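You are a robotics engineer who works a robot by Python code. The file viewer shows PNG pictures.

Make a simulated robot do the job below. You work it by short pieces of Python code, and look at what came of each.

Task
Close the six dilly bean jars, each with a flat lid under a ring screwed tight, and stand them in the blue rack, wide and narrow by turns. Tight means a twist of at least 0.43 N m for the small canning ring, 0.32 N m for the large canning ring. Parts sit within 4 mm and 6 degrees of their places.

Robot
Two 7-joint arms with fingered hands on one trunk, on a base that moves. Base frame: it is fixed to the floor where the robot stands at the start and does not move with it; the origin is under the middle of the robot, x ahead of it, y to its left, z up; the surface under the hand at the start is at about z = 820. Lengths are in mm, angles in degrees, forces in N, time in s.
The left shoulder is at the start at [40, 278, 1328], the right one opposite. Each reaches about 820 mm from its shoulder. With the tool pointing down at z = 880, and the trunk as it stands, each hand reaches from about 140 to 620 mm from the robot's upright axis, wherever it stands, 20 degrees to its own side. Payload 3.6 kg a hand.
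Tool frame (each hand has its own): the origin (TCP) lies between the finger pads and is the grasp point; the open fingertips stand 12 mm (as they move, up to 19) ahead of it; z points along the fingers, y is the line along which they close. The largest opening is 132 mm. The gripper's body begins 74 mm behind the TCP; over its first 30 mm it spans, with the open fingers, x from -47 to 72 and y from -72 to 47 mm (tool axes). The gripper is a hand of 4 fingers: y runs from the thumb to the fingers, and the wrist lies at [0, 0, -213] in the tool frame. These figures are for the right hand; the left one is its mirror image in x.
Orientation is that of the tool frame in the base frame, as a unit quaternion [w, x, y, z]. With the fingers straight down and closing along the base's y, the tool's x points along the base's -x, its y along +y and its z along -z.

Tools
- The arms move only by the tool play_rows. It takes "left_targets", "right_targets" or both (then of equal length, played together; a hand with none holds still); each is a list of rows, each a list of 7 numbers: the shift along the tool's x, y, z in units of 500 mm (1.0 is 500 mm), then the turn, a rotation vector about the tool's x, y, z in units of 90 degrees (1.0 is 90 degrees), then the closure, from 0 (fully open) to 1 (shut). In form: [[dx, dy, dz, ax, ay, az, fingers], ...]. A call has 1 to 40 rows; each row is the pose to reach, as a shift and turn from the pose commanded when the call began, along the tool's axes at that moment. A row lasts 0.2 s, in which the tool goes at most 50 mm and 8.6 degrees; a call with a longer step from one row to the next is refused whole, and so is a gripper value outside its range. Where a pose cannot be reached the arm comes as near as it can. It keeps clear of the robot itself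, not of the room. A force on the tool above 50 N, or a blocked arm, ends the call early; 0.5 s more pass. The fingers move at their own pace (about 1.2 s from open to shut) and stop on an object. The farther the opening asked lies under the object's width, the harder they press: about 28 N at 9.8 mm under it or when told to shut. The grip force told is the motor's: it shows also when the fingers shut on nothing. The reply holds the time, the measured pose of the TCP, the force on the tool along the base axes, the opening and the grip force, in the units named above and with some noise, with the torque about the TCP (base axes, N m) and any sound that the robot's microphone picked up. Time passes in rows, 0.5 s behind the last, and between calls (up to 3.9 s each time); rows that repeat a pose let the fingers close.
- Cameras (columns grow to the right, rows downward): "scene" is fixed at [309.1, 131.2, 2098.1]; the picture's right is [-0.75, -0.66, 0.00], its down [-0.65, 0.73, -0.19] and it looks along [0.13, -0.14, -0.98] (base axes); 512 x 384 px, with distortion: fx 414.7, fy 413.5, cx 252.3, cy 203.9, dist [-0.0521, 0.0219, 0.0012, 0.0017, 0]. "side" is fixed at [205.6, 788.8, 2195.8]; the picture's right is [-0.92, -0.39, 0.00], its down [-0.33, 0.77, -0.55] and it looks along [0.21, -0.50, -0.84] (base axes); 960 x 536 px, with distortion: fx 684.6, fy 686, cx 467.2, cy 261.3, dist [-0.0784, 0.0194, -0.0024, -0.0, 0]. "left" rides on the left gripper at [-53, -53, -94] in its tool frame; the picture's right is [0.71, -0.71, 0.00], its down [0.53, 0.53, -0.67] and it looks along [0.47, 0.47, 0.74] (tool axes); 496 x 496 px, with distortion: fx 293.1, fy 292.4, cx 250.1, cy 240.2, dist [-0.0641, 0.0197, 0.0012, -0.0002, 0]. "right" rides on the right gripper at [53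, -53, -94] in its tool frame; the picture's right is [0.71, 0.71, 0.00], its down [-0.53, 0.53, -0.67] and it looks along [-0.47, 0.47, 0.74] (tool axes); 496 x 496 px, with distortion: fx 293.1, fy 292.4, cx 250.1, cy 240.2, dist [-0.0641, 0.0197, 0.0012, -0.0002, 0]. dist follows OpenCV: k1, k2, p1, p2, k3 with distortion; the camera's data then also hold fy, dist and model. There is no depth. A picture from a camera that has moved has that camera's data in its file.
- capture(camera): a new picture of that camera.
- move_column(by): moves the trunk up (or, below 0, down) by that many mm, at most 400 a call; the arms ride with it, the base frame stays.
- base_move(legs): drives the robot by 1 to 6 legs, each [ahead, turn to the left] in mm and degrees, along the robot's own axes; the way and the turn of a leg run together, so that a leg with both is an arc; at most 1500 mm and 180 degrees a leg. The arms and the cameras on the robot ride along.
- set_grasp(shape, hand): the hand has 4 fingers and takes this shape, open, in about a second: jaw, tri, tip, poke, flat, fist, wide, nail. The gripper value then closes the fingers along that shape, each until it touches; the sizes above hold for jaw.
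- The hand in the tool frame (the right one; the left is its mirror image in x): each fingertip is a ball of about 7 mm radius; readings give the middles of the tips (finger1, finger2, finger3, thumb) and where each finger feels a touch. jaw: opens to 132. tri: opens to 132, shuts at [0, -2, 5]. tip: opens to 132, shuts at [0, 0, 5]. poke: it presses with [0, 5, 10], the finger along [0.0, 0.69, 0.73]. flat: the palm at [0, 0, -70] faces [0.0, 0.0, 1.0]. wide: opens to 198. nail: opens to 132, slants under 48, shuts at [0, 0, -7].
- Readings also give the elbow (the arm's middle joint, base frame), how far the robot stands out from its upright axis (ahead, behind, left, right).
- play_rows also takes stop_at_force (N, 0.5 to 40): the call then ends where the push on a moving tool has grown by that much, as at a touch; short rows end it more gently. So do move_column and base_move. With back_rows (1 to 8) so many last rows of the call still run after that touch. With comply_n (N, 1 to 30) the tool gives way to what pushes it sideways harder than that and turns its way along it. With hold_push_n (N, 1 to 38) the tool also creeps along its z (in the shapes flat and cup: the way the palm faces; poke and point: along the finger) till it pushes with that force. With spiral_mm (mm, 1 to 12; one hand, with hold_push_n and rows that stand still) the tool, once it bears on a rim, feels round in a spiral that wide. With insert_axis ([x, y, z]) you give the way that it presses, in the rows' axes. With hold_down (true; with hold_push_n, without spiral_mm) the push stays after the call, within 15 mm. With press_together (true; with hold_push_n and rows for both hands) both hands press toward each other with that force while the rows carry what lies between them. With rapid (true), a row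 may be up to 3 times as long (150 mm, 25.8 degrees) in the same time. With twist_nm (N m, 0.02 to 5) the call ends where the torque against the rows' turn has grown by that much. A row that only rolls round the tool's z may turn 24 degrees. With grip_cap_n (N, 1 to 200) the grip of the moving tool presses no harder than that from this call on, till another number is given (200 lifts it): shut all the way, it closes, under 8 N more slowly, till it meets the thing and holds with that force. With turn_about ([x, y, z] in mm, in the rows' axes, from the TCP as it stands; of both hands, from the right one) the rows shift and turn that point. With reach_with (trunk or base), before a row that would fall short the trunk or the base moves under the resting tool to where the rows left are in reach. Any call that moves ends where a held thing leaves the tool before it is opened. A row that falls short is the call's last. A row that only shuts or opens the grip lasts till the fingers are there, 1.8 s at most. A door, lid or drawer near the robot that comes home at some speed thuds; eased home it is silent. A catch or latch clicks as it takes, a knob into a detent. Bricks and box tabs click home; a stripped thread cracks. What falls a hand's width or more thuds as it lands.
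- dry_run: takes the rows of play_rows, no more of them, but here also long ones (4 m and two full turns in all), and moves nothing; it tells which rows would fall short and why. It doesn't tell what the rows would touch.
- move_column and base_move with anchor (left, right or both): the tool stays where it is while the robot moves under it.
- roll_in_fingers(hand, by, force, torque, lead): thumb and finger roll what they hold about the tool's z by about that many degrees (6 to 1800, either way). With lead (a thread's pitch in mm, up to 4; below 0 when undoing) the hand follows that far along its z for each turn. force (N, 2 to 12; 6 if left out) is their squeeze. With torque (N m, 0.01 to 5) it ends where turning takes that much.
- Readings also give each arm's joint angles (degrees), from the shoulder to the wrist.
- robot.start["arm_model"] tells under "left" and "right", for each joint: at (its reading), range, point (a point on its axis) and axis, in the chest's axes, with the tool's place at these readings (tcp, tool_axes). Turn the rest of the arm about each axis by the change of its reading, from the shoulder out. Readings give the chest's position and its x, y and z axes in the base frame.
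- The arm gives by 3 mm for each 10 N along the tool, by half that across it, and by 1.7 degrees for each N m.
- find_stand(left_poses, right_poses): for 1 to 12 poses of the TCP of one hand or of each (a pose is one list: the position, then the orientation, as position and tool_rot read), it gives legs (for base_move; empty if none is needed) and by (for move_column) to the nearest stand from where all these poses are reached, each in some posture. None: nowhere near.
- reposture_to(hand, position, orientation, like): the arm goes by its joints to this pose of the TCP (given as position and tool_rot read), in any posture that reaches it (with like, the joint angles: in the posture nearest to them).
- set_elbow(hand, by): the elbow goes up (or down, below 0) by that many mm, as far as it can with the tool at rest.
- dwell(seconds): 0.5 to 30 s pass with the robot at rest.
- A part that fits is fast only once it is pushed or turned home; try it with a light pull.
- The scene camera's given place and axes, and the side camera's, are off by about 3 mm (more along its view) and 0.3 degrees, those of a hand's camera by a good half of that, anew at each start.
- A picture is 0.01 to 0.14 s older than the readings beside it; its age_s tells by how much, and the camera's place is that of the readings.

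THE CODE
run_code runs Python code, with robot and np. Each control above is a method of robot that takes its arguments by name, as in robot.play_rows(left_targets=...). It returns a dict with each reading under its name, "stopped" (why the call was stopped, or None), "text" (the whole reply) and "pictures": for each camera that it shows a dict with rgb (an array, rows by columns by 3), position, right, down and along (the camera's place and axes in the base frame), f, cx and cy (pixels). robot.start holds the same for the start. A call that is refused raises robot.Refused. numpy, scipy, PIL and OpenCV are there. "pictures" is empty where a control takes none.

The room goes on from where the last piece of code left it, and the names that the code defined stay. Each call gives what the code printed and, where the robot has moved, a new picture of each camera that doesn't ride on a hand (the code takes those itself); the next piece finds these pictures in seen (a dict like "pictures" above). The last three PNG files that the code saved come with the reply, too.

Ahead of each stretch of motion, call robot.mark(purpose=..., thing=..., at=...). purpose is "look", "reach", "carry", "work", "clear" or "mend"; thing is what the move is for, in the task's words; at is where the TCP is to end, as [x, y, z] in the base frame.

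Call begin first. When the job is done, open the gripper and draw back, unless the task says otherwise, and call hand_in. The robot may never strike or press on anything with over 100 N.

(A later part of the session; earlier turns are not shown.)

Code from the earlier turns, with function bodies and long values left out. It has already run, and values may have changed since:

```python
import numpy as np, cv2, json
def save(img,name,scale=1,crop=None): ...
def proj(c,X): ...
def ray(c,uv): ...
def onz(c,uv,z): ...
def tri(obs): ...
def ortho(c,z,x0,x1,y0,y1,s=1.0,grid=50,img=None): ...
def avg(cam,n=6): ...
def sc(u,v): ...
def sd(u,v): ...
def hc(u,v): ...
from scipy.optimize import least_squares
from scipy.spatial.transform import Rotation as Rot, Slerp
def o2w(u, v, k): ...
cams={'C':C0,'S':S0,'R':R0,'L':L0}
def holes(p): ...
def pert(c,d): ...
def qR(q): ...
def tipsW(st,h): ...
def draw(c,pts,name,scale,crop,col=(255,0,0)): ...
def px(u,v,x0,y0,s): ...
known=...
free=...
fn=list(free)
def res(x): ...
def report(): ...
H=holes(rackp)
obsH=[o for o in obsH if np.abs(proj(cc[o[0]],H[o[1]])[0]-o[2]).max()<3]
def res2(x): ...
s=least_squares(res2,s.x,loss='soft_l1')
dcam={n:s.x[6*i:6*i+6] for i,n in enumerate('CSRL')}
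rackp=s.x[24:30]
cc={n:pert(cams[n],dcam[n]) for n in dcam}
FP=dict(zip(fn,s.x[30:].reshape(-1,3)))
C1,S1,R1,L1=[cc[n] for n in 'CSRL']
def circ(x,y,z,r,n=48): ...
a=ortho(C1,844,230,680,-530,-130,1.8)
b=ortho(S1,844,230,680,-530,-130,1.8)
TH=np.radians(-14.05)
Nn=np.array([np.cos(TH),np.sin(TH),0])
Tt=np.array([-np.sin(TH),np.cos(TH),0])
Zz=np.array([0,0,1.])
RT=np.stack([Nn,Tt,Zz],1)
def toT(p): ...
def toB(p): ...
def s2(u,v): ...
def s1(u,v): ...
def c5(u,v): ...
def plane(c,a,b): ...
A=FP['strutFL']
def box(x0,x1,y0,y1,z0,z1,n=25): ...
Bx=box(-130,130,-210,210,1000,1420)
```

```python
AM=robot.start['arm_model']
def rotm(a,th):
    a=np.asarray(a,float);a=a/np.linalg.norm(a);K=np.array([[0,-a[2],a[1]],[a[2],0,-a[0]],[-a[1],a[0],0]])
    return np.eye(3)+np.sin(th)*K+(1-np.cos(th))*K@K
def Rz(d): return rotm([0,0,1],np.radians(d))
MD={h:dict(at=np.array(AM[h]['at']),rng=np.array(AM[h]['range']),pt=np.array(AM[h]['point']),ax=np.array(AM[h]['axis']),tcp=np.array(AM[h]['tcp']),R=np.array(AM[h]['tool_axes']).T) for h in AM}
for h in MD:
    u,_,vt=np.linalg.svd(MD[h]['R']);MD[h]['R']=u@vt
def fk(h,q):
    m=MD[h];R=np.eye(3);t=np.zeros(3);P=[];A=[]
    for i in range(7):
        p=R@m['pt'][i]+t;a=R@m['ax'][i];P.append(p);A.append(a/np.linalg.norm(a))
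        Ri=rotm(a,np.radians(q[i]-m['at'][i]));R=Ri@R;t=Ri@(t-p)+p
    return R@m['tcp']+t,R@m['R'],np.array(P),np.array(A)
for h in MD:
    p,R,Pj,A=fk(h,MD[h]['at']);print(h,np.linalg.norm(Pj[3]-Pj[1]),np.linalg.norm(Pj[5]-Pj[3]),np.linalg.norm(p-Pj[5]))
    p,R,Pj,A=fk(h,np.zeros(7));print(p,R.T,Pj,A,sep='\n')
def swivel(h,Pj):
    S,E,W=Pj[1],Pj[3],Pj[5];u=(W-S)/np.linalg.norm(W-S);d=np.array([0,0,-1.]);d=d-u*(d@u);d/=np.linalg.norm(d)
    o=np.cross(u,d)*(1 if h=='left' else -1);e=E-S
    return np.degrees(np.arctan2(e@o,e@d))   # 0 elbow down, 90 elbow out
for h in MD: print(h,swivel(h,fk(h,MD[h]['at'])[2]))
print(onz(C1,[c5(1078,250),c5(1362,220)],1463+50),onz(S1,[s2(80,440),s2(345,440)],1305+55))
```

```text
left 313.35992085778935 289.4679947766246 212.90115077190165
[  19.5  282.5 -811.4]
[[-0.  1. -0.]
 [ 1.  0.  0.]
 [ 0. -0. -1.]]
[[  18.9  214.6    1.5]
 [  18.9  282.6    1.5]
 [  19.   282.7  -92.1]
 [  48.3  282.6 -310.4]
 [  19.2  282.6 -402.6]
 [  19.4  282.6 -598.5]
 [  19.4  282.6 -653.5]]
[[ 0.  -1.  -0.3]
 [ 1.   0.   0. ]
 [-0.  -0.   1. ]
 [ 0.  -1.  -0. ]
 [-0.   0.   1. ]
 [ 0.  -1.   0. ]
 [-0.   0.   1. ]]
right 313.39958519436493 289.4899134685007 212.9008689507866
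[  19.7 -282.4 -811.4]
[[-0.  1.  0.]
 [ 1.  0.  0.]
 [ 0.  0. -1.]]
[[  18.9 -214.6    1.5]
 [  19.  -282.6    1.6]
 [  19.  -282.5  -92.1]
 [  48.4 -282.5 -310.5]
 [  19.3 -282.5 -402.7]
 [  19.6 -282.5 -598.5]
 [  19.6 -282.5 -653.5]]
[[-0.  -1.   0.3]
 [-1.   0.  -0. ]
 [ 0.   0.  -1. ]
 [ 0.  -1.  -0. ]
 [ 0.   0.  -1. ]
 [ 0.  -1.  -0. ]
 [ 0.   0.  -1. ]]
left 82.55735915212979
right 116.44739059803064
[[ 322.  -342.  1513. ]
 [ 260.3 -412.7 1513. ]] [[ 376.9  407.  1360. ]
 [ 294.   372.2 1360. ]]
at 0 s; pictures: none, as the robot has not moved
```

```python
# everything below in table axes (n: toward the back wall, t: to the left, z)
def Rtool(yaw=0,tilt=0,az=0):
    """z down; yaw: turn about the vertical (0: tool y = +t); tilt: fingers lean toward azimuth az (0 = +n, 90 = +t)"""
    R0=np.array([[-1,0,0],[0,1,0],[0,0,-1.]])
    ax=np.array([np.sin(np.radians(az)),-np.cos(np.radians(az)),0])
    return rotm(ax,np.radians(tilt))@Rz(yaw)@R0
def chest_of(stand):
    n,t,phi,dz=stand;R=Rz(phi);return np.array([n,t,1311.6+dz])+R@np.array([3,0,0]),R
def ik(h,ch,p,R,sw,q0,it=60):
    c,Rc=ch;pc=Rc.T@(np.asarray(p,float)-c);Rd=Rc.T@R;q=np.array(q0,float)
    for k in range(it):
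        pp,RR,Pj,A=fk(h,q);s0=swivel(h,Pj)
        e=np.r_[(pc-pp)/300,Rot.from_matrix(Rd@RR.T).as_rotvec(),0.5*np.radians((sw-s0+180)%360-180)]
        if np.abs(e).max()<3e-4: return q,True
        J=np.zeros((7,7));J[:3]=np.cross(A,pp-Pj).T/300;J[3:6]=A.T
        for i in range(4):
            P2=Pj.copy();P2[i+1:]+=1e-4*np.cross(A[i],Pj[i+1:]-Pj[i]);J[6,i]=0.5*np.radians(swivel(h,P2)-s0)/1e-4
        d=np.linalg.solve(J.T@J+1e-4*np.eye(7),J.T@e);d*=min(1,0.4/np.abs(d).max());q+=np.degrees(d);q[3]=np.clip(q[3],12,170)
    return q,False
BOX={'shelf':([571,-76,1114],[790,379,1136]),'wallR':([-2000,-900,0],[2000,-390,3000]),'wallB':([781,-2000,0],[1500,2000,3000]),
     'table':([298,-385,740],[779,607,820])}
CYL={'knob':(505.7,177.5,18,985,1012),'post':(505.7,177.5,5,820,1000),'hoops':(505.7,177.5,152,820,876)}
def dbox(P,lo,hi):
    q=np.maximum(np.array(lo)-P,P-np.array(hi));return np.linalg.norm(np.maximum(q,0),axis=1)+np.minimum(q.max(1),0)
def dcyl(P,x,y,r,z0,z1):
    q=np.stack([np.hypot(P[:,0]-x,P[:,1]-y)-r,np.maximum(z0-P[:,2],P[:,2]-z1)],1);return np.linalg.norm(np.maximum(q,0),axis=1)+np.minimum(q.max(1),0)
def dchart(P):
    a=np.array([578,1129.]);b=np.array([728,1386.]);u=(b-a)/np.linalg.norm(b-a);w=np.array([u[1],-u[0]])
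    Q=np.stack([(P[:,[0,2]]-a)@u,P[:,1],(P[:,[0,2]]-a)@w],1);return dbox(Q,[0,-60,0],[297,361,120])
def seg(a,b,r,n): return np.c_[np.linspace(a,b,n),np.full(n,r)]
def cyl(c,a,r,hl,e=10):
    a=a/np.linalg.norm(a);u=np.cross(a,[.3,.5,.8]);u/=np.linalg.norm(u);v=np.cross(a,u);an=np.linspace(0,2*np.pi,14,endpoint=False)
    ring=(r-e)*(np.outer(np.cos(an),u)+np.outer(np.sin(an),v));P=np.vstack([c+ring+s*(hl-e)*a for s in(-1,0,1)]);return np.c_[P,np.full(len(P),e)]
def handpts(h,p,R,rad=55,shape='jaw'):
    sx=1 if h=='right' else -1;o={}
    def W(L): L=np.array(L,float);return np.c_[p+L[:,:3]@R.T,L[:,3]]
    o['body']=W(np.vstack([cyl(np.array([0,0,-88.]),np.array([0,0,1.]),46,18),seg([0,0,-110],[0,0,-180],36,5)]))
    o['cam']=W(np.vstack([seg([25*sx,-25,-125],[58*sx,-58,-103],10,3),[[57*sx,-57,-102,19]]]))
    F=[]
    for i,d in enumerate(([1,0],[0,1],[-1,0],[0,-1])):
        d=np.array(d,float);r,z=(96,-12) if(shape=='tip' and i%2==0) else (rad,5)
        mid=[*(d*(0.55*r+22 if z>0 else 72)),-35 if z>0 else -45]
        F+=[seg([*(d*33),-72],mid,9,4),seg(mid,[*(d*r),z],7.5,4)]
    o['fing']=W(np.vstack(F));return o
def armpts(h,ch,q,rad=55,shape='jaw'):
    c,Rc=ch;p,R,Pj,A=fk(h,q);Pj=c+Pj@Rc.T;A=A@Rc.T;o=handpts(h,c+Rc@p,Rc@R,rad,shape)
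    o['upper']=seg(Pj[1],Pj[3],52,8);o['elbow']=cyl(Pj[3],A[3],50,56);o['fore']=seg(Pj[4],Pj[5]+(Pj[4]-Pj[5])*.15,38,10);o['fore0']=seg(Pj[3],Pj[4],48,3);o['wrist']=cyl(Pj[5],A[5],37,37,8)
    return o
def clear(o,ch=None,skip=(),extra={}):
    out=[]
    for k,S in o.items():
        P=S[:,:3];r=S[:,3]
        ds={n:dbox(P,*b) for n,b in BOX.items()};ds.update({n:dcyl(P,*b) for n,b in {**CYL,**extra}.items()});ds['chart']=dchart(P)
        if ch is not None and k not in('upper',):
            Q=(P-ch[0])@ch[1];ds['chest']=dbox(Q,[-90,-175,-190],[85,175,90])-28;ds['head']=dbox(Q,[90,-35,-50],[140,35,20])-30
        for n,d in ds.items():
            if (k,n) in skip or n in skip or(k=='fing' and n=='table'):continue
            out.append(((d-r).min(),k,n))
    out.sort();return out
def limm(h,q,n=6): 
    rg=MD[h]['rng'];return np.minimum(q-rg[:,0],rg[:,1]-q)[:n].min()
QS={'left':np.array([45,35,-45,100,-70,80,0.]),'right':np.array([45,35,-45,100,70,-80,0.])}
def scan(h,stand,p,R,sws=(15,30,45,60,75,90,110),**kw):
    ch=chest_of(stand);q=QS[h];out=[]
    for sw in sws:
        q2,ok=ik(h,ch,p,R,sw,q)
        if not ok: out.append(f'{sw}:x');continue
        q=q2;c=clear(armpts(h,ch,q,**kw),ch)[0]
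        out.append(f'{sw}:{c[0]:.0f}({c[1][:3]}-{c[2][:5]})'+('' if limm(h,q)>0 else 'L%d'%(1+np.argmin(np.minimum(q-MD[h]["rng"][:,0],MD[h]["rng"][:,1]-q)[:6]))))
    return ' '.join(out)
keys=[('right','lidL3',[375,-308,845],Rtool(-135+90)),('right','lidS3',[472,-305,845],Rtool(-45)),('right','lidL1',[373,-108,845],Rtool(45)),
('right','ringS586',[586,-311,833],Rtool(-45)),('right','ringcorner',[716,-304,833],Rtool(-45,6,-15)),('right','J6',[715,-176,935],Rtool(-45,6,0)),
('right','ringS622',[622,-44,833],Rtool(0,8,30)),('right','W1',[375,5,945],Rtool(-45)),('right','W1up',[375,5,1010],Rtool(-45)),('right','C',[506,77,1005],Rtool(0)),
('left','W1',[375,5,945],Rtool(90)),('left','J4',[668,526,935],Rtool(90)),('left','J1',[360,537,935],Rtool(90)),('left','J5',[646,413,930],Rtool(180,14,-90)),('left','back',[730,174,833],Rtool(135,10,-20))]
for stand in [(120,130,0,0),(120,130,0,-130),(120,190,0,-130),(120,190,12,-130),(120,130,-12,-170)]:
    print('stand',stand)
    for h,n,p,R in keys: print('  ',h[0],n,scan(h,stand,p,R))
```

```text
-130)
   r lidL3 15:36(fin-wallR)L6 30:20(elb-wallR)L6 45:-34(elb-wallR)L6 60:-80(elb-wallR) 75:-111(elb-wallR) 90:-126(elb-wallR) 110:-127(elb-wallR)
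   r lidS3 15:39(fin-wallR)L6 30:6(elb-wallR)L6 45:-43(elb-wallR) 60:-82(elb-wallR) 75:-106(elb-wallR) 90:-113(elb-wallR) 110:-114(elb-wallR)
   r lidL1 15:64(for-table)L6 30:40(elb-wallR)L6 45:-11(elb-wallR)L6 60:-43(elb-wallR) 75:-56(elb-wallR) 90:-55(elb-wallR) 110:-40(elb-wallR)
   r ringS586 15:33(fin-wallR)L6 30:15(elb-wallR) 45:-24(elb-wallR) 60:-52(elb-wallR) 75:-68(elb-wallR) 90:-70(elb-wallR) 110:-71(elb-wallR)
   r ringcorner 15:18(fin-wallB) 30:18(fin-wallB) 45:18(fin-wallB) 60:18(fin-wallB) 75:17(for-wallR) 90:13(for-wallR) 110:16(for-wallR)
   r J6 15:19(fin-wallB) 30:19(fin-wallB) 45:19(fin-wallB) 60:19(fin-wallB) 75:19(fin-wallB) 90:19(fin-wallB) 110:19(fin-wallB)
   r ringS622 15:28(wri-chart) 30:24(wri-chart) 45:21(wri-chart) 60:19(wri-chart) 75:18(wri-chart) 90:17(wri-chart) 110:14(for-shelf)
   r W1 15:34(elb-table)L6 30:39(cam-chest)L6 45:39(cam-chest)L6 60:39(cam-chest)L6 75:39(cam-chest) 90:39(cam-chest) 110:39(cam-chest)
   r W1up 15:39(cam-chest)L6 30:39(cam-chest)L6 45:39(cam-chest)L6 60:39(cam-chest)L6 75:39(cam-chest) 90:39(cam-chest) 110:39(cam-chest)
   r C 15:20(fin-knob)L6 30:20(fin-knob)L6 45:20(fin-knob)L6 60:20(fin-knob)L6 75:20(fin-knob) 90:20(fin-knob) 110:20(fin-knob)
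   l W1 15:5(elb-chest)L6 30:47(elb-chest)L6 45:54(for-knob)L6 60:58(for-knob) 75:61(fin-hoops) 90:61(fin-hoops) 110:61(fin-hoops)
   l J4 15:37(cam-wallB)L6 30:37(cam-wallB)L6 45:37(cam-wallB) 60:37(cam-wallB) 75:37(cam-wallB) 90:37(cam-wallB) 110:37(cam-wallB)
   l J1 15:53(elb-table)L6 30:91(elb-table)L6 45:139(elb-table)L6 60:185(bod-table)L6 75:185(bod-table) 90:185(bod-table) 110:185(bod-table)
   l J5 15:40(wri-shelf)L6 30:38(wri-shelf)L6 45:38(wri-shelf) 60:37(wri-shelf) 75:37(wri-shelf) 90:37(wri-shelf) 110:37(wri-shelf)
   l back 15:-10(for-chart)L5 30:-11(for-chart) 45:-12(for-chart) 60:-14(for-chart) 75:-16(for-chart) 90:-17(for-chart) 110:-21(for-shelf)
stand (120, 190, 0, -130)
   r lidL3 15:36(fin-wallR)L6 30:36(fin-wallR)L6 45:20(elb-wallR)L6 60:-20(elb-wallR) 75:-50(elb-wallR) 90:-66(elb-wallR) 110:-68(upp-wallR)
   r lidS3 15:39(fin-wallR)L6 30:39(fin-wallR)L6 45:7(elb-wallR) 60:-28(elb-wallR) 75:-51(elb-wallR) 90:-60(elb-wallR) 110:-60(elb-wallR)
   r lidL1 15:71(for-table)L6 30:83(for-table)L6 45:33(elb-wallR)L6 60:-9(elb-wallR) 75:-32(elb-wallR) 90:-35(upp-wallR) 110:-32(elb-wallR)
   r ringS586 15:33(fin-wallR) 30:33(fin-wallR) 45:23(elb-wallR) 60:-2(elb-wallR) 75:-17(elb-wallR) 90:-20(elb-wallR) 110:-20(elb-wallR)
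   r ringcorner 15:18(fin-wallB) 30:18(fin-wallB) 45:18(fin-wallB) 60:18(fin-wallB) 75:18(fin-wallB) 90:18(fin-wallB) 110:18(fin-wallB)
   r J6 15:19(fin-wallB) 30:19(fin-wallB) 45:19(fin-wallB) 60:19(fin-wallB) 75:19(fin-wallB) 90:19(fin-wallB) 110:19(fin-wallB)
   r ringS622 15:28(wri-chart) 30:26(wri-chart) 45:23(wri-chart) 60:21(wri-chart) 75:19(wri-chart) 90:18(wri-chart) 110:13(for-shelf)
   r W1 15:29(elb-table)L6 30:40(cam-chest)L6 45:40(cam-chest)L6 60:40(cam-chest)L6 75:40(cam-chest)L4 90:40(cam-chest)L4 110:40(cam-chest)L4
   r W1up 15:40(cam-chest)L6 30:40(cam-chest)L6 45:40(cam-chest)L6 60:40(cam-chest)L6 75:40(cam-chest)L4 90:40(cam-chest)L4 110:40(cam-chest)L4
   r C 15:20(fin-knob)L6 30:20(fin-knob)L6 45:20(fin-knob)L6 60:20(fin-knob)L6 75:20(fin-knob) 90:20(fin-knob) 110:20(fin-knob)
   l W1 15:-1(elb-chest)L2 30:34(elb-chest)L2 45:53(for-head)L2 60:61(fin-hoops) 75:61(fin-hoops) 90:61(fin-hoops) 110:61(fin-hoops)
   l J4 15:37(cam-wallB)L6 30:37(cam-wallB)L6 45:37(cam-wallB) 60:37(cam-wallB) 75:37(cam-wallB) 90:37(cam-wallB) 110:37(cam-wallB)
   l J1 15:45(elb-table)L6 30:71(elb-table)L6 45:129(elb-table)L6 60:156(bod-chest)L4 75:156(bod-chest)L4 90:156(bod-chest)L4 110:156(wri-chest)L4
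   l J5 15:39(wri-shelf)L6 30:37(wri-shelf) 45:37(wri-shelf) 60:37(wri-shelf) 75:37(wri-shelf) 90:37(wri-shelf) 110:37(wri-shelf)
   l back 15:x 30:x 45:x 60:x 75:x 90:x 110:x
stand (120, 190, 12, -130)
   r lidL3 15:34(wri-wallR)L6 30:36(fin-wallR)L6 45:36(fin-wallR)L6 60:8(elb-wallR) 75:-25(elb-wallR) 90:-47(elb-wallR) 110:-55(elb-wallR)
   r lidS3 15:25(elb-table)L6 30:39(fin-wallR)L6 45:19(elb-wallR) 60:-18(elb-wallR) 75:-45(elb-wallR) 90:-57(elb-wallR) 110:-57(elb-wallR)
   r lidL1 15:74(for-table)L6 30:86(for-table)L6 45:40(elb-wallR)L4 60:-6(elb-wallR)L4 75:-33(elb-wallR)L4 90:-39(elb-wallR)L4 110:-38(elb-wallR)L4
   r ringS586 15:33(fin-wallR)L6 30:33(fin-wallR) 45:21(elb-wallR) 60:-9(elb-wallR) 75:-28(elb-wallR) 90:-33(elb-wallR) 110:-33(elb-wallR)
   r ringcorner 15:18(fin-wallB) 30:18(fin-wallB) 45:18(fin-wallB) 60:18(fin-wallB) 75:18(fin-wallB) 90:18(fin-wallB) 110:18(fin-wallB)
   r J6 15:19(fin-wallB)L6 30:19(fin-wallB)L6 45:19(fin-wallB) 60:19(fin-wallB) 75:19(fin-wallB) 90:19(fin-wallB) 110:19(fin-wallB)
   r ringS622 15:28(wri-chart)L6 30:25(wri-chart) 45:22(wri-chart) 60:19(wri-chart) 75:18(wri-chart) 90:17(wri-chart) 110:14(for-shelf)
   r W1 15:14(cam-chest)L6 30:14(cam-chest)L6 45:14(cam-chest)L6 60:14(cam-chest)L4 75:14(cam-chest)L4 90:14(cam-chest)L4 110:14(cam-chest)L4
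   r W1up 15:14(cam-chest)L6 30:14(cam-chest)L6 45:14(cam-chest)L6 60:14(cam-chest)L4 75:14(cam-chest)L4 90:14(cam-chest)L4 110:14(cam-chest)L4
   r C 15:20(fin-knob)L6 30:20(fin-knob)L6 45:20(fin-knob)L6 60:11(for-shelf)L6 75:20(fin-knob) 90:20(fin-knob) 110:20(fin-knob)
   l W1 15:-25(elb-chest)L2 30:3(elb-chest)L2 45:11(for-head)L2 60:16(elb-head)L2 75:24(elb-head)L2 90:36(elb-head) 110:33(elb-head)
   l J4 15:37(cam-wallB)L5 30:37(cam-wallB) 45:37(cam-wallB) 60:37(cam-wallB) 75:37(cam-wallB) 90:37(cam-wallB) 110:37(cam-wallB)
   l J1 15:69(elb-table)L6 30:91(elb-table)L6 45:141(elb-table)L6 60:173(bod-chest)L6 75:173(bod-chest) 90:173(bod-chest) 110:173(bod-chest)
   l J5 15:40(wri-shelf) 30:39(wri-shelf) 45:38(wri-shelf) 60:38(wri-shelf) 75:37(wri-shelf) 90:37(wri-shelf) 110:38(wri-shelf)
   l back 15:x 30:x 45:x 60:x 75:x 90:x 110:x
stand (120, 130, -12, -170)
   r lidL3 15:36(fin-wallR)L6 30:-4(elb-wallR)L6 45:-54(elb-wallR)L6 60:-92(elb-wallR) 75:-117(elb-wallR) 90:-125(elb-wallR) 110:-125(elb-wallR)
   r lidS3 15:32(elb-table)L6 30:-1(elb-wallR)L6 45:-45(elb-wallR)L6 60:-79(elb-wallR) 75:-98(elb-wallR) 90:-101(elb-wallR) 110:-100(elb-wallR)
   r lidL1 15:43(for-table)L6 30:50(for-table)L6 45:2(elb-wallR)L6 60:-33(elb-wallR) 75:-48(elb-wallR) 90:-48(upp-wallR) 110:-39(elb-wallR)
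   r ringS586 15:33(fin-wallR) 30:21(elb-wallR) 45:-10(elb-wallR) 60:-32(elb-wallR) 75:-43(elb-wallR) 90:-41(elb-wallR) 110:-44(elb-wallR)
   r ringcorner 15:x 30:x 45:x 60:x 75:x 90:x 110:x
   r J6 15:19(fin-wallB) 30:19(fin-wallB) 45:19(fin-wallB) 60:19(fin-wallB) 75:19(fin-wallB) 90:19(fin-wallB) 110:19(fin-wallB)
   r ringS622 15:28(wri-chart) 30:25(wri-chart) 45:23(wri-chart) 60:21(wri-chart) 75:20(wri-chart) 90:19(wri-chart) 110:16(for-shelf)
   r W1 15:31(elb-table)L6 30:37(cam-head)L6 45:37(cam-head)L6 60:37(cam-head)L6 75:37(cam-head) 90:37(cam-head) 110:37(cam-head)
   r W1up 15:25(cam-head)L6 30:25(cam-head)L6 45:25(cam-head)L6 60:25(cam-head)L6 75:25(cam-head) 90:25(cam-head) 110:25(cam-head)
   r C 15:20(fin-knob)L6 30:20(fin-knob)L6 45:20(fin-knob)L6 60:20(fin-knob)L6 75:20(fin-knob) 90:20(fin-knob) 110:20(fin-knob)
   l W1 15:19(upp-hoops)L6 30:25(elb-hoops)L6 45:4(for-knob)L6 60:12(for-knob) 75:15(elb-shelf) 90:17(elb-shelf) 110:57(elb-chart)
   l J4 15:37(cam-wallB)L6 30:37(cam-wallB)L6 45:37(cam-wallB)L6 60:37(cam-wallB) 75:37(cam-wallB) 90:37(cam-wallB) 110:37(cam-wallB)
   l J1 15:-1(elb-table)L6 30:44(elb-table)L6 45:113(elb-table)L6 60:184(elb-table)L4 75:185(bod-table)L4 90:185(bod-table)L4 110:185(bod-table)L1
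   l J5 15:39(wri-shelf)L6 30:37(wri-shelf)L6 45:37(wri-shelf) 60:37(wri-shelf) 75:37(wri-shelf) 90:37(wri-shelf) 110:37(wri-shelf)
   l back 15:-6(wri-chart)L5 30:-7(wri-chart) 45:-6(wri-chart) 60:-9(for-chart) 75:-13(for-chart) 90:-19(for-shelf) 110:-50(for-shelf)
at 0 s; pictures: none, as the robot has not moved
```

```python
def dchart(P):
    a=np.array([578,1129.]);b=np.array([728,1386.]);u=(b-a)/np.linalg.norm(b-a);w=np.array([u[1],-u[0]])
    Q=np.stack([(P[:,[0,2]]-a)@u,P[:,1],(P[:,[0,2]]-a)@w],1);return np.maximum(dbox(Q,[0,-60,0],[297,361,200]),1129-P[:,2])
def Rcam(h,camaz,tilt=0,az=0):
    """tool down with its camera standing out toward azimuth camaz"""
    base=-135 if h=='right' else -45
    return Rtool(camaz-base,tilt,az)
r_,l_='right','left'
keys=[(r_,'lidL3',[375,-308,845],Rcam(r_,135)),(r_,'lidS3',[472,-305,845],Rcam(r_,180)),(r_,'lidL1',[373,-108,845],Rcam(r_,180)),(r_,'lidL1up',[373,-108,940],Rcam(r_,180)),
(r_,'ringS586',[586,-311,833],Rcam(r_,180)),(r_,'ringcorner',[716,-304,833],Rcam(r_,180,6,-25)),(r_,'J6',[715,-176,935],Rcam(r_,180,6,0)),
(r_,'ringS622',[622,-44,833],Rcam(r_,180,5,30)),(r_,'back',[730,174,833],Rcam(r_,-90,8,20)),(r_,'W2',[387,395,945],Rcam(r_,180)),(r_,'W2up',[387,395,1020],Rcam(r_,180)),(r_,'C',[506,77,1005],Rcam(r_,-135)),(r_,'D',[419,127,1005],Rcam(r_,-135)),(r_,'F',[506,278,1005],Rcam(r_,135)),
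(l_,'W2',[387,395,945],Rcam(l_,180)),(l_,'J4',[668,526,935],Rcam(l_,180,8,0)),(l_,'J1',[360,537,935],Rcam(l_,180)),(l_,'J5',[646,413,930],Rcam(l_,135,12,-60))]
for stand in [(110,240,10,-100),(110,280,10,-100),(110,280,16,-100)]:
    print('stand',stand)
    for h,n,p,R in keys: print('  ',h[0],n,scan(h,stand,p,R,sws=(30,45,60,75,90,110)))
```

```text
stand (110, 240, 10, -100)
   r lidL3 30:20(fin-wallR)L6 45:20(fin-wallR) 60:20(fin-wallR) 75:20(fin-wallR) 90:-0(elb-wallR) 110:-11(for-wallR)
   r lidS3 30:39(fin-wallR)L6 45:39(fin-wallR) 60:31(for-wallR) 75:6(elb-wallR) 90:-6(elb-wallR) 110:-9(for-wallR)
   r lidL1 30:95(bod-table)L6 45:95(bod-table) 60:49(elb-wallR) 75:14(elb-wallR) 90:-1(elb-wallR) 110:-2(elb-wallR)
   r lidL1up 30:93(elb-table)L6 45:71(elb-wallR)L6 60:25(elb-wallR)L4 75:-2(elb-wallR)L4 90:-8(elb-wallR)L4 110:-7(elb-wallR)L4
   r ringS586 30:33(fin-wallR) 45:33(fin-wallR) 60:33(fin-wallR) 75:23(for-wallR) 90:14(for-wallR) 110:12(for-wallR)
   r ringcorner 30:18(fin-wallB) 45:18(fin-wallB) 60:18(fin-wallB) 75:18(fin-wallB) 90:18(fin-wallB) 110:18(fin-wallB)
   r J6 30:19(fin-wallB) 45:19(fin-wallB) 60:19(fin-wallB) 75:19(fin-wallB) 90:19(fin-wallB) 110:19(fin-wallB)
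   r ringS622 30:32(wri-shelf) 45:32(wri-shelf) 60:32(wri-shelf) 75:29(for-shelf) 90:20(for-shelf) 110:5(for-shelf)
   r back 30:4(fin-wallB) 45:4(fin-wallB) 60:4(fin-wallB) 75:-12(for-shelf) 90:-34(for-shelf) 110:-55(for-shelf)
   r W2 30:50(elb-knob)L6 45:42(for-knob) 60:46(elb-knob) 75:55(upp-shelf) 90:51(elb-shelf) 110:70(fin-hoops)
   r W2up 30:52(elb-knob)L6 45:55(upp-knob)L6 60:55(elb-shelf) 75:58(upp-shelf) 90:64(elb-shelf) 110:72(cam-head)
   r C 30:20(fin-knob)L6 45:20(fin-knob)L6 60:20(fin-knob)L6 75:20(fin-knob) 90:20(fin-knob) 110:20(fin-knob)
   r D 30:34(fin-knob)L6 45:34(fin-knob)L6 60:34(fin-knob)L6 75:34(fin-knob) 90:34(fin-knob) 110:34(fin-knob)
   r F 30:20(fin-knob)L6 45:20(fin-knob)L6 60:10(for-shelf) 75:16(for-shelf) 90:20(fin-knob) 110:20(fin-knob)
   l W2 30:70(fin-hoops)L6 45:70(fin-hoops)L6 60:70(fin-hoops) 75:70(fin-hoops) 90:70(fin-hoops) 110:70(fin-hoops)
   l J4 30:66(fin-wallB) 45:66(fin-wallB) 60:66(fin-wallB) 75:66(fin-wallB) 90:66(fin-wallB) 110:66(fin-wallB)
   l J1 30:110(cam-chest)L6 45:110(cam-chest)L6 60:110(cam-chest) 75:110(cam-chest) 90:110(cam-chest) 110:110(cam-chest)
   l J5 30:26(wri-shelf) 45:25(wri-shelf) 60:24(wri-shelf) 75:24(wri-shelf) 90:24(wri-shelf) 110:24(wri-shelf)
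stand (110, 280, 10, -100)
   r lidL3 30:20(fin-wallR)L6 45:20(fin-wallR) 60:20(fin-wallR) 75:20(fin-wallR) 90:20(fin-wallR) 110:16(for-wallR)
   r lidS3 30:39(fin-wallR) 45:39(fin-wallR) 60:39(fin-wallR) 75:36(for-wallR) 90:24(for-wallR) 110:17(for-wallR)
   r lidL1 30:95(bod-table)L6 45:95(bod-table) 60:93(elb-wallR) 75:55(elb-wallR) 90:34(elb-wallR) 110:32(upp-wallR)
   r lidL1up 30:104(elb-table)L6 45:109(elb-wallR)L6 60:65(elb-wallR)L4 75:37(elb-wallR)L4 90:28(elb-wallR)L4 110:30(elb-wallR)
   r ringS586 30:33(fin-wallR) 45:33(fin-wallR) 60:33(fin-wallR) 75:33(fin-wallR) 90:33(fin-wallR) 110:33(fin-wallR)
   r ringcorner 30:x 45:x 60:x 75:x 90:x 110:x
   r J6 30:19(fin-wallB) 45:19(fin-wallB) 60:19(fin-wallB) 75:19(fin-wallB) 90:19(fin-wallB) 110:19(fin-wallB)
   r ringS622 30:32(wri-shelf) 45:32(wri-shelf) 60:32(wri-shelf) 75:28(for-shelf) 90:20(for-shelf) 110:3(for-shelf)
   r back 30:4(fin-wallB) 45:4(fin-wallB) 60:4(fin-wallB) 75:-9(for-shelf) 90:-33(for-shelf) 110:-53(for-shelf)
   r W2 30:41(elb-knob)L6 45:29(for-knob)L6 60:29(elb-knob) 75:40(upp-shelf) 90:36(elb-shelf) 110:70(fin-hoops)
   r W2up 30:32(elb-knob)L6 45:35(upp-knob)L6 60:39(elb-shelf) 75:42(upp-shelf) 90:43(cam-head) 110:43(cam-head)
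   r C 30:20(fin-knob)L6 45:20(fin-knob)L6 60:20(fin-knob)L6 75:20(fin-knob) 90:20(fin-knob) 110:20(fin-knob)
   r D 30:34(fin-knob)L6 45:34(fin-knob)L6 60:34(fin-knob)L6 75:34(fin-knob) 90:34(fin-knob) 110:34(fin-knob)
   r F 30:20(fin-knob)L6 45:20(fin-knob)L6 60:10(for-shelf) 75:15(for-shelf) 90:20(fin-knob) 110:20(fin-knob)
   l W2 30:70(fin-hoops)L6 45:70(fin-hoops)L6 60:70(fin-hoops) 75:70(fin-hoops) 90:70(fin-hoops) 110:70(fin-hoops)
   l J4 30:66(fin-wallB) 45:66(fin-wallB) 60:66(fin-wallB) 75:66(fin-wallB) 90:66(fin-wallB) 110:66(fin-wallB)
   l J1 30:86(cam-chest)L6 45:86(cam-chest)L6 60:86(cam-chest) 75:86(cam-chest) 90:86(cam-chest) 110:86(cam-chest)
   l J5 30:25(wri-shelf) 45:24(wri-shelf) 60:24(wri-shelf) 75:24(wri-shelf) 90:24(wri-shelf) 110:24(wri-shelf)
stand (110, 280, 16, -100)
   r lidL3 30:20(fin-wallR)L6 45:20(fin-wallR) 60:20(fin-wallR) 75:20(fin-wallR) 90:20(fin-wallR) 110:20(fin-wallR)
   r lidS3 30:39(wri-wallR) 45:39(fin-wallR) 60:39(fin-wallR) 75:39(fin-wallR) 90:29(for-wallR) 110:21(for-wallR)
   r lidL1 30:95(bod-table)L6 45:95(bod-table) 60:95(bod-table) 75:70(elb-wallR) 90:44(elb-wallR) 110:38(upp-wallR)
   r lidL1up 30:102(elb-table)L6 45:119(fin-hoops)L6 60:80(elb-wallR)L4 75:50(elb-wallR)L4 90:37(elb-wallR)L4 110:37(elb-wallR)L1
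   r ringS586 30:33(fin-wallR) 45:33(fin-wallR) 60:33(fin-wallR) 75:33(fin-wallR) 90:33(fin-wallR) 110:33(fin-wallR)
   r ringcorner 30:18(fin-wallB) 45:18(fin-wallB) 60:18(fin-wallB) 75:18(fin-wallB) 90:18(fin-wallB) 110:18(fin-wallB)
   r J6 30:19(fin-wallB) 45:19(fin-wallB) 60:19(fin-wallB) 75:19(fin-wallB) 90:19(fin-wallB) 110:19(fin-wallB)
   r ringS622 30:32(wri-shelf) 45:32(wri-shelf) 60:32(wri-shelf) 75:29(for-shelf) 90:20(for-shelf) 110:4(for-shelf)
   r back 30:4(fin-wallB) 45:4(fin-wallB) 60:4(fin-wallB) 75:-4(for-shelf) 90:-32(for-shelf) 110:-54(for-chart)
   r W2 30:19(elb-knob)L6 45:6(upp-knob)L6 60:7(elb-knob) 75:14(upp-shelf) 90:10(elb-shelf) 110:59(elb-chart)
   r W2up 30:9(elb-knob)L6 45:15(upp-knob)L6 60:14(elb-shelf)L6 75:18(upp-shelf) 90:35(elb-chart) 110:41(cam-head)
   r C 30:20(fin-knob)L6 45:20(fin-knob)L6 60:20(fin-knob)L6 75:20(fin-knob) 90:20(fin-knob) 110:20(fin-knob)
   r D 30:34(fin-knob)L6 45:34(fin-knob)L6 60:34(fin-knob)L6 75:34(fin-knob)L4 90:34(fin-knob)L4 110:34(fin-knob)L4
   r F 30:15(for-knob)L6 45:13(for-shelf)L6 60:-7(for-shelf)L6 75:-5(upp-shelf) 90:15(elb-chart) 110:20(fin-knob)
   l W2 30:70(fin-hoops)L6 45:70(fin-hoops)L6 60:70(fin-hoops) 75:70(fin-hoops) 90:70(fin-hoops) 110:70(fin-hoops)
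   l J4 30:66(fin-wallB) 45:66(fin-wallB) 60:66(fin-wallB) 75:66(fin-wallB) 90:66(fin-wallB) 110:66(fin-wallB)
   l J1 30:101(cam-chest)L6 45:101(cam-chest)L6 60:101(cam-chest) 75:101(cam-chest) 90:101(cam-chest) 110:101(cam-chest)
   l J5 30:26(wri-shelf) 45:25(wri-shelf) 60:25(wri-shelf) 75:24(wri-shelf) 90:24(wri-shelf) 110:24(wri-shelf)
at 0 s; pictures: none, as the robot has not moved
```

```python
def state(r):
    x,y,hd=r['robot x, y, heading'];o=dict(stand=(*toT([x,y,0])[:2],hd+14.05,r['chest position'][2]-1311.6))
    o['ch']=(toT(r['chest position']),RT.T@np.array(r['chest axes']).T)
    for h in('left','right'):
        o[h]=dict(p=toT(r[h+'_position']),R=RT.T@qR(r[h+'_tool_rot']),q=np.array(r[h+'_joint angles']),w=r[h+'_gripper_width'],F=toT(r[h+'_ft_force']),M=toT(r[h+'_moment']),tips=np.array(r[h+'_fingertips']),shape=r[h+'_shape'],g=r[h+'_grasp_force'])
    return o
ST=state(robot.start);print(ST['stand'])
JARS={'J1':(360,537),'J2':(387,405),'J3':(513,407),'J4':(668,526),'J5':(646,413),'J6':(715,-176)}
def jarcyl(skip=()): return {k:(*v,43,820,960) for k,v in JARS.items() if k not in skip}
def drive(stand,legs):
    n,t,phi,dz=stand;out=[]
    for a,b in legs:
        for i in range(200):
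            phi+=b/400;n+=a/200*np.cos(np.radians(phi));t+=a/200*np.sin(np.radians(phi));phi+=b/400
            if i%25==24: out.append((n,t,phi,dz))
    return out
def solve(x): return np.array(drive(ST['stand'],[[0,x[0]],[x[1],0],[80,-(x[0]+ST['stand'][2]-9)]])[-1][:2])-[88,250]
x=least_squares(solve,[60,200]).x;legs=[[0,x[0]],[x[1],0],[80,-(x[0]+ST['stand'][2]-9)]];print(legs)
for sd_ in drive(ST['stand'],legs)+[(88,250,9,-80)]:
    ch=chest_of(sd_);print(np.round(sd_),[(round(c[0]),c[1],c[2]) for c in [clear(armpts(h,ch,ST[h]['q'],73),extra=jarcyl())[0] for h in('left','right')]], 'strut',round(max((ch[0]+ch[1]@[135,s*135,0])[0] for s in(1,-1))))
```

```text
(np.float64(-2.012603066414586), np.float64(-1.8437540229267584), 14.05, 0.0)
[[0, np.float64(65.61933888868988)], [np.float64(202.69881107511148), 0], [80, np.float64(-70.66933888868988)]]
[-2. -2. 22.  0.] [(159, 'fing', 'shelf'), (65, 'elbow', 'wallR')] strut 177
[-2. -2. 30.  0.] [(165, 'fing', 'J2'), (120, 'upper', 'wallR')] strut 185
[-2. -2. 39.  0.] [(166, 'fing', 'J2'), (147, 'upper', 'wallR')] strut 190
[-2. -2. 47.  0.] [(186, 'fing', 'J2'), (168, 'elbow', 'chart')] strut 191
[-2. -2. 55.  0.] [(215, 'fing', 'J2'), (165, 'elbow', 'chart')] strut 188
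[-2. -2. 63.  0.] [(248, 'fing', 'J2'), (171, 'elbow', 'chart')] strut 181
[-2. -2. 71.  0.] [(291, 'fing', 'J2'), (186, 'elbow', 'chart')] strut 170
[-2. -2. 80.  0.] [(339, 'fing', 'J1'), (208, 'elbow', 'chart')] strut 156
[ 3. 23. 80.  0.] [(327, 'fing', 'J1'), (204, 'elbow', 'chart')] strut 160
[ 7. 48. 80.  0.] [(318, 'fing', 'J1'), (200, 'elbow', 'chart')] strut 165
[12. 73. 80.  0.] [(309, 'fing', 'J1'), (197, 'elbow', 'chart')] strut 169
[16. 98. 80.  0.] [(302, 'fing', 'J1'), (188, 'fing', 'J2')] strut 174
[ 21. 123.  80.   0.] [(297, 'fing', 'J1'), (179, 'fing', 'J2')] strut 178
[ 25. 148.  80.   0.] [(294, 'fing', 'J1'), (171, 'fing', 'J2')] strut 183
[ 30. 173.  80.   0.] [(292, 'fing', 'J1'), (167, 'fing', 'J2')] strut 187
[ 34. 198.  80.   0.] [(293, 'fing', 'J1'), (164, 'fing', 'J2')] strut 192
[ 37. 207.  71.   0.] [(243, 'fing', 'J1'), (151, 'elbow', 'chart')] strut 210
[ 41. 216.  62.   0.] [(200, 'fing', 'J1'), (132, 'elbow', 'chart')] strut 225
[ 46. 225.  53.   0.] [(171, 'fing', 'J1'), (123, 'elbow', 'chart')] strut 237
[ 53. 232.  44.   0.] [(161, 'fing', 'J1'), (124, 'elbow', 'chart')] strut 246
[ 60. 239.  36.   0.] [(161, 'fing', 'J1'), (133, 'elbow', 'chart')] strut 251
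[ 69. 244.  27.   0.] [(161, 'fing', 'J1'), (140, 'fing', 'shelf')] strut 253
[ 78. 248.  18.   0.] [(108, 'fing', 'shelf'), (122, 'fing', 'knob')] strut 251
[ 88. 250.   9.   0.] [(47, 'fing', 'shelf'), (121, 'fing', 'knob')] strut 245
[ 88 250   9 -80] [(18, 'cam', 'shelf'), (62, 'fing', 'knob')] strut 245
at 0 s; pictures: none, as the robot has not moved
```

```python
LOG=[]
def upd(r,show=True):
    global ST,LAST
    LAST=r;ST=state(r);LOG.append(ST)
    if show:
        print('t=%.1f'%r['clock'],'STOP:' if r['stopped'] else '',r['stopped'] or '',{k:v for k,v in r.items() if k not in KN})
    return r
KN=set(robot.start.keys())
def info(h):
    s=ST[h];c=clear(armpts(h,ST['ch'],s['q'],max(s['w']/2+7,8),s['shape']),ST['ch'],extra=jarcyl())[:2]
    z=s['R'][:,2]
    print(h,'p',s['p'],'tilt %.1f'%np.degrees(np.arccos(min(1,-z[2]))),'q',s['q'],'sw %.0f'%swivel(h,fk(h,s['q'])[2]),'w',s['w'],'g',s['g'],'F',s['F'],'M',np.array2string(s['M'],precision=2),[(round(a),b,d) for a,b,d in c])
robot.mark(purpose='reach',thing='flat lids and canning rings',at=[float(v) for v in toB([482,418,1131])])
r=upd(robot.base_move(legs=[[0,65.6],[202.7,0],[80,-70.7]]))
print(r['text']);print(ST['stand']);info('left');info('right')
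```

```text
t=8.1   {}
clock: 8.1
left_position: [569.8, 307.1, 1130.6]
left_tool_rot: [-0.002, 0.05, 0.999, 0.0]
left_ft_force: [-0.8, -1.2, -0.8]
left_moment: [0.0, 0.0, -0.02]
left_gripper_width: 131.9
left_grasp_force: 0.0
left_shape: jaw
left_fingertips: [[-72.4, 0.0, 4.5], [0.5, 73.2, 4.7], [73.0, -0.1, 4.2], [0.2, -72.4, 5.0]]
left_joint angles: [78.1, 39.2, -62.9, 106.5, -92.2, 97.6, -8.5]
left_elbow: [525.8, 591.1, 1309.4]
right_position: [387.3, 73.9, 1125.5]
right_tool_rot: [0.0, 0.051, 0.999, 0.0]
right_ft_force: [0.1, -0.7, 1.1]
right_moment: [0.01, 0.0, -0.02]
right_gripper_width: 132.0
right_grasp_force: 0.0
right_shape: jaw
right_fingertips: [[72.0, -0.1, 4.8], [-0.4, 71.7, 4.6], [-71.9, 0.5, 4.7], [-0.4, -72.8, 4.9]]
right_joint angles: [107.9, 53.6, -96.5, 143.5, 97.0, -64.6, 17.0]
right_elbow: [411.9, -186.4, 1461.2]
trunk travel left (down, up): [-589.0, 87.0]
robot x, y, heading: [154.4, 245.7, -5.9]
stands out: [488.0, 261.0, 441.0, 478.0]
chest position: [155.7, 246.2, 1310.8]
chest axes: [[0.9949, -0.1012, -0.0029], [0.1012, 0.9949, 0.0001], [0.0029, -0.0004, 1.0]]
(np.float64(90.13277489617184), np.float64(275.8331613303883), 8.15, -0.7999999999999545)
left p [ 478.2  436.2 1130.6] tilt 0.2 q [ 78.1  39.2 -62.9 106.5 -92.2  97.6  -8.5] sw 83 w 131.9 g 0.0 F [-0.5 -1.4 -0.8] M [ 0.    0.   -0.02] [(64, 'fing', 'shelf'), (69, 'cam', 'chart')]
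right p [ 357.8  165.7 1125.5] tilt 0.0 q [107.9  53.6 -96.5 143.5  97.  -64.6  17. ] sw 116 w 132.0 g 0.0 F [ 0.3 -0.7  1.1] M [ 0.01  0.   -0.02] [(53, 'fing', 'chest'), (61, 'cam', 'chest')]
at 8 s; pictures: scene, side
```

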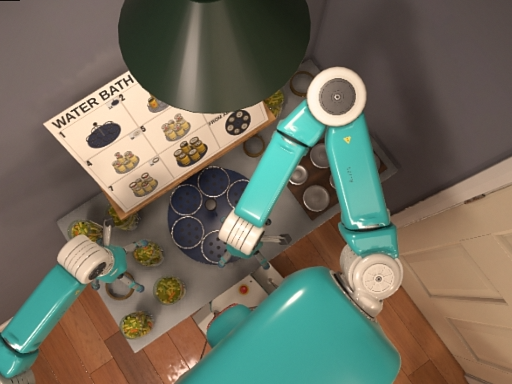

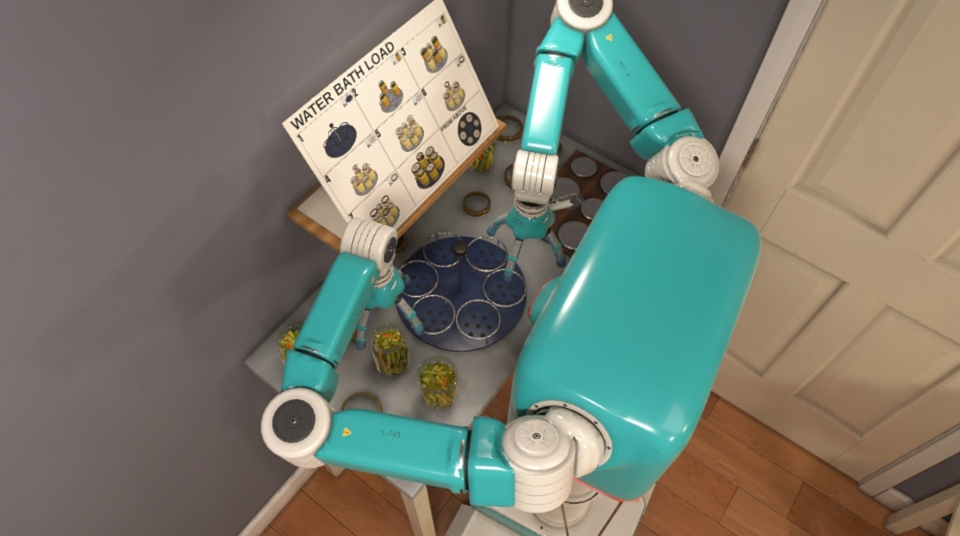

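```python
def cT(c):
    e=dict(c)
    for k in('position','right','down','along'): e[k]=toT(c[k])
    return e
def shot(cam,n=4):
    c=avg(cam,n)
    if cam=='scene': c=pert(c,dcam['C'])
    if cam=='side': c=pert(c,dcam['S'])
    c=cT(c);c['ST']=ST;return c
Ra=shot('right');La=shot('left');Ca=shot('scene');Sa=shot('side')
HT=toT(holes(rackp))
a=draw(Ra,HT,None,2,(0,0,496,496));b=draw(La,HT,None,2,(0,0,496,496))
save(a,'a.png');save(b,'b.png')
tp=np.vstack([ST[h]['p']+ST[h]['tips']@ST[h]['R'].T for h in('left','right')])
draw(Sa,tp,'c.png',6,(340,180,590,420))
```

```text
at 8 s; pictures: a.png, b.png, c.png
```

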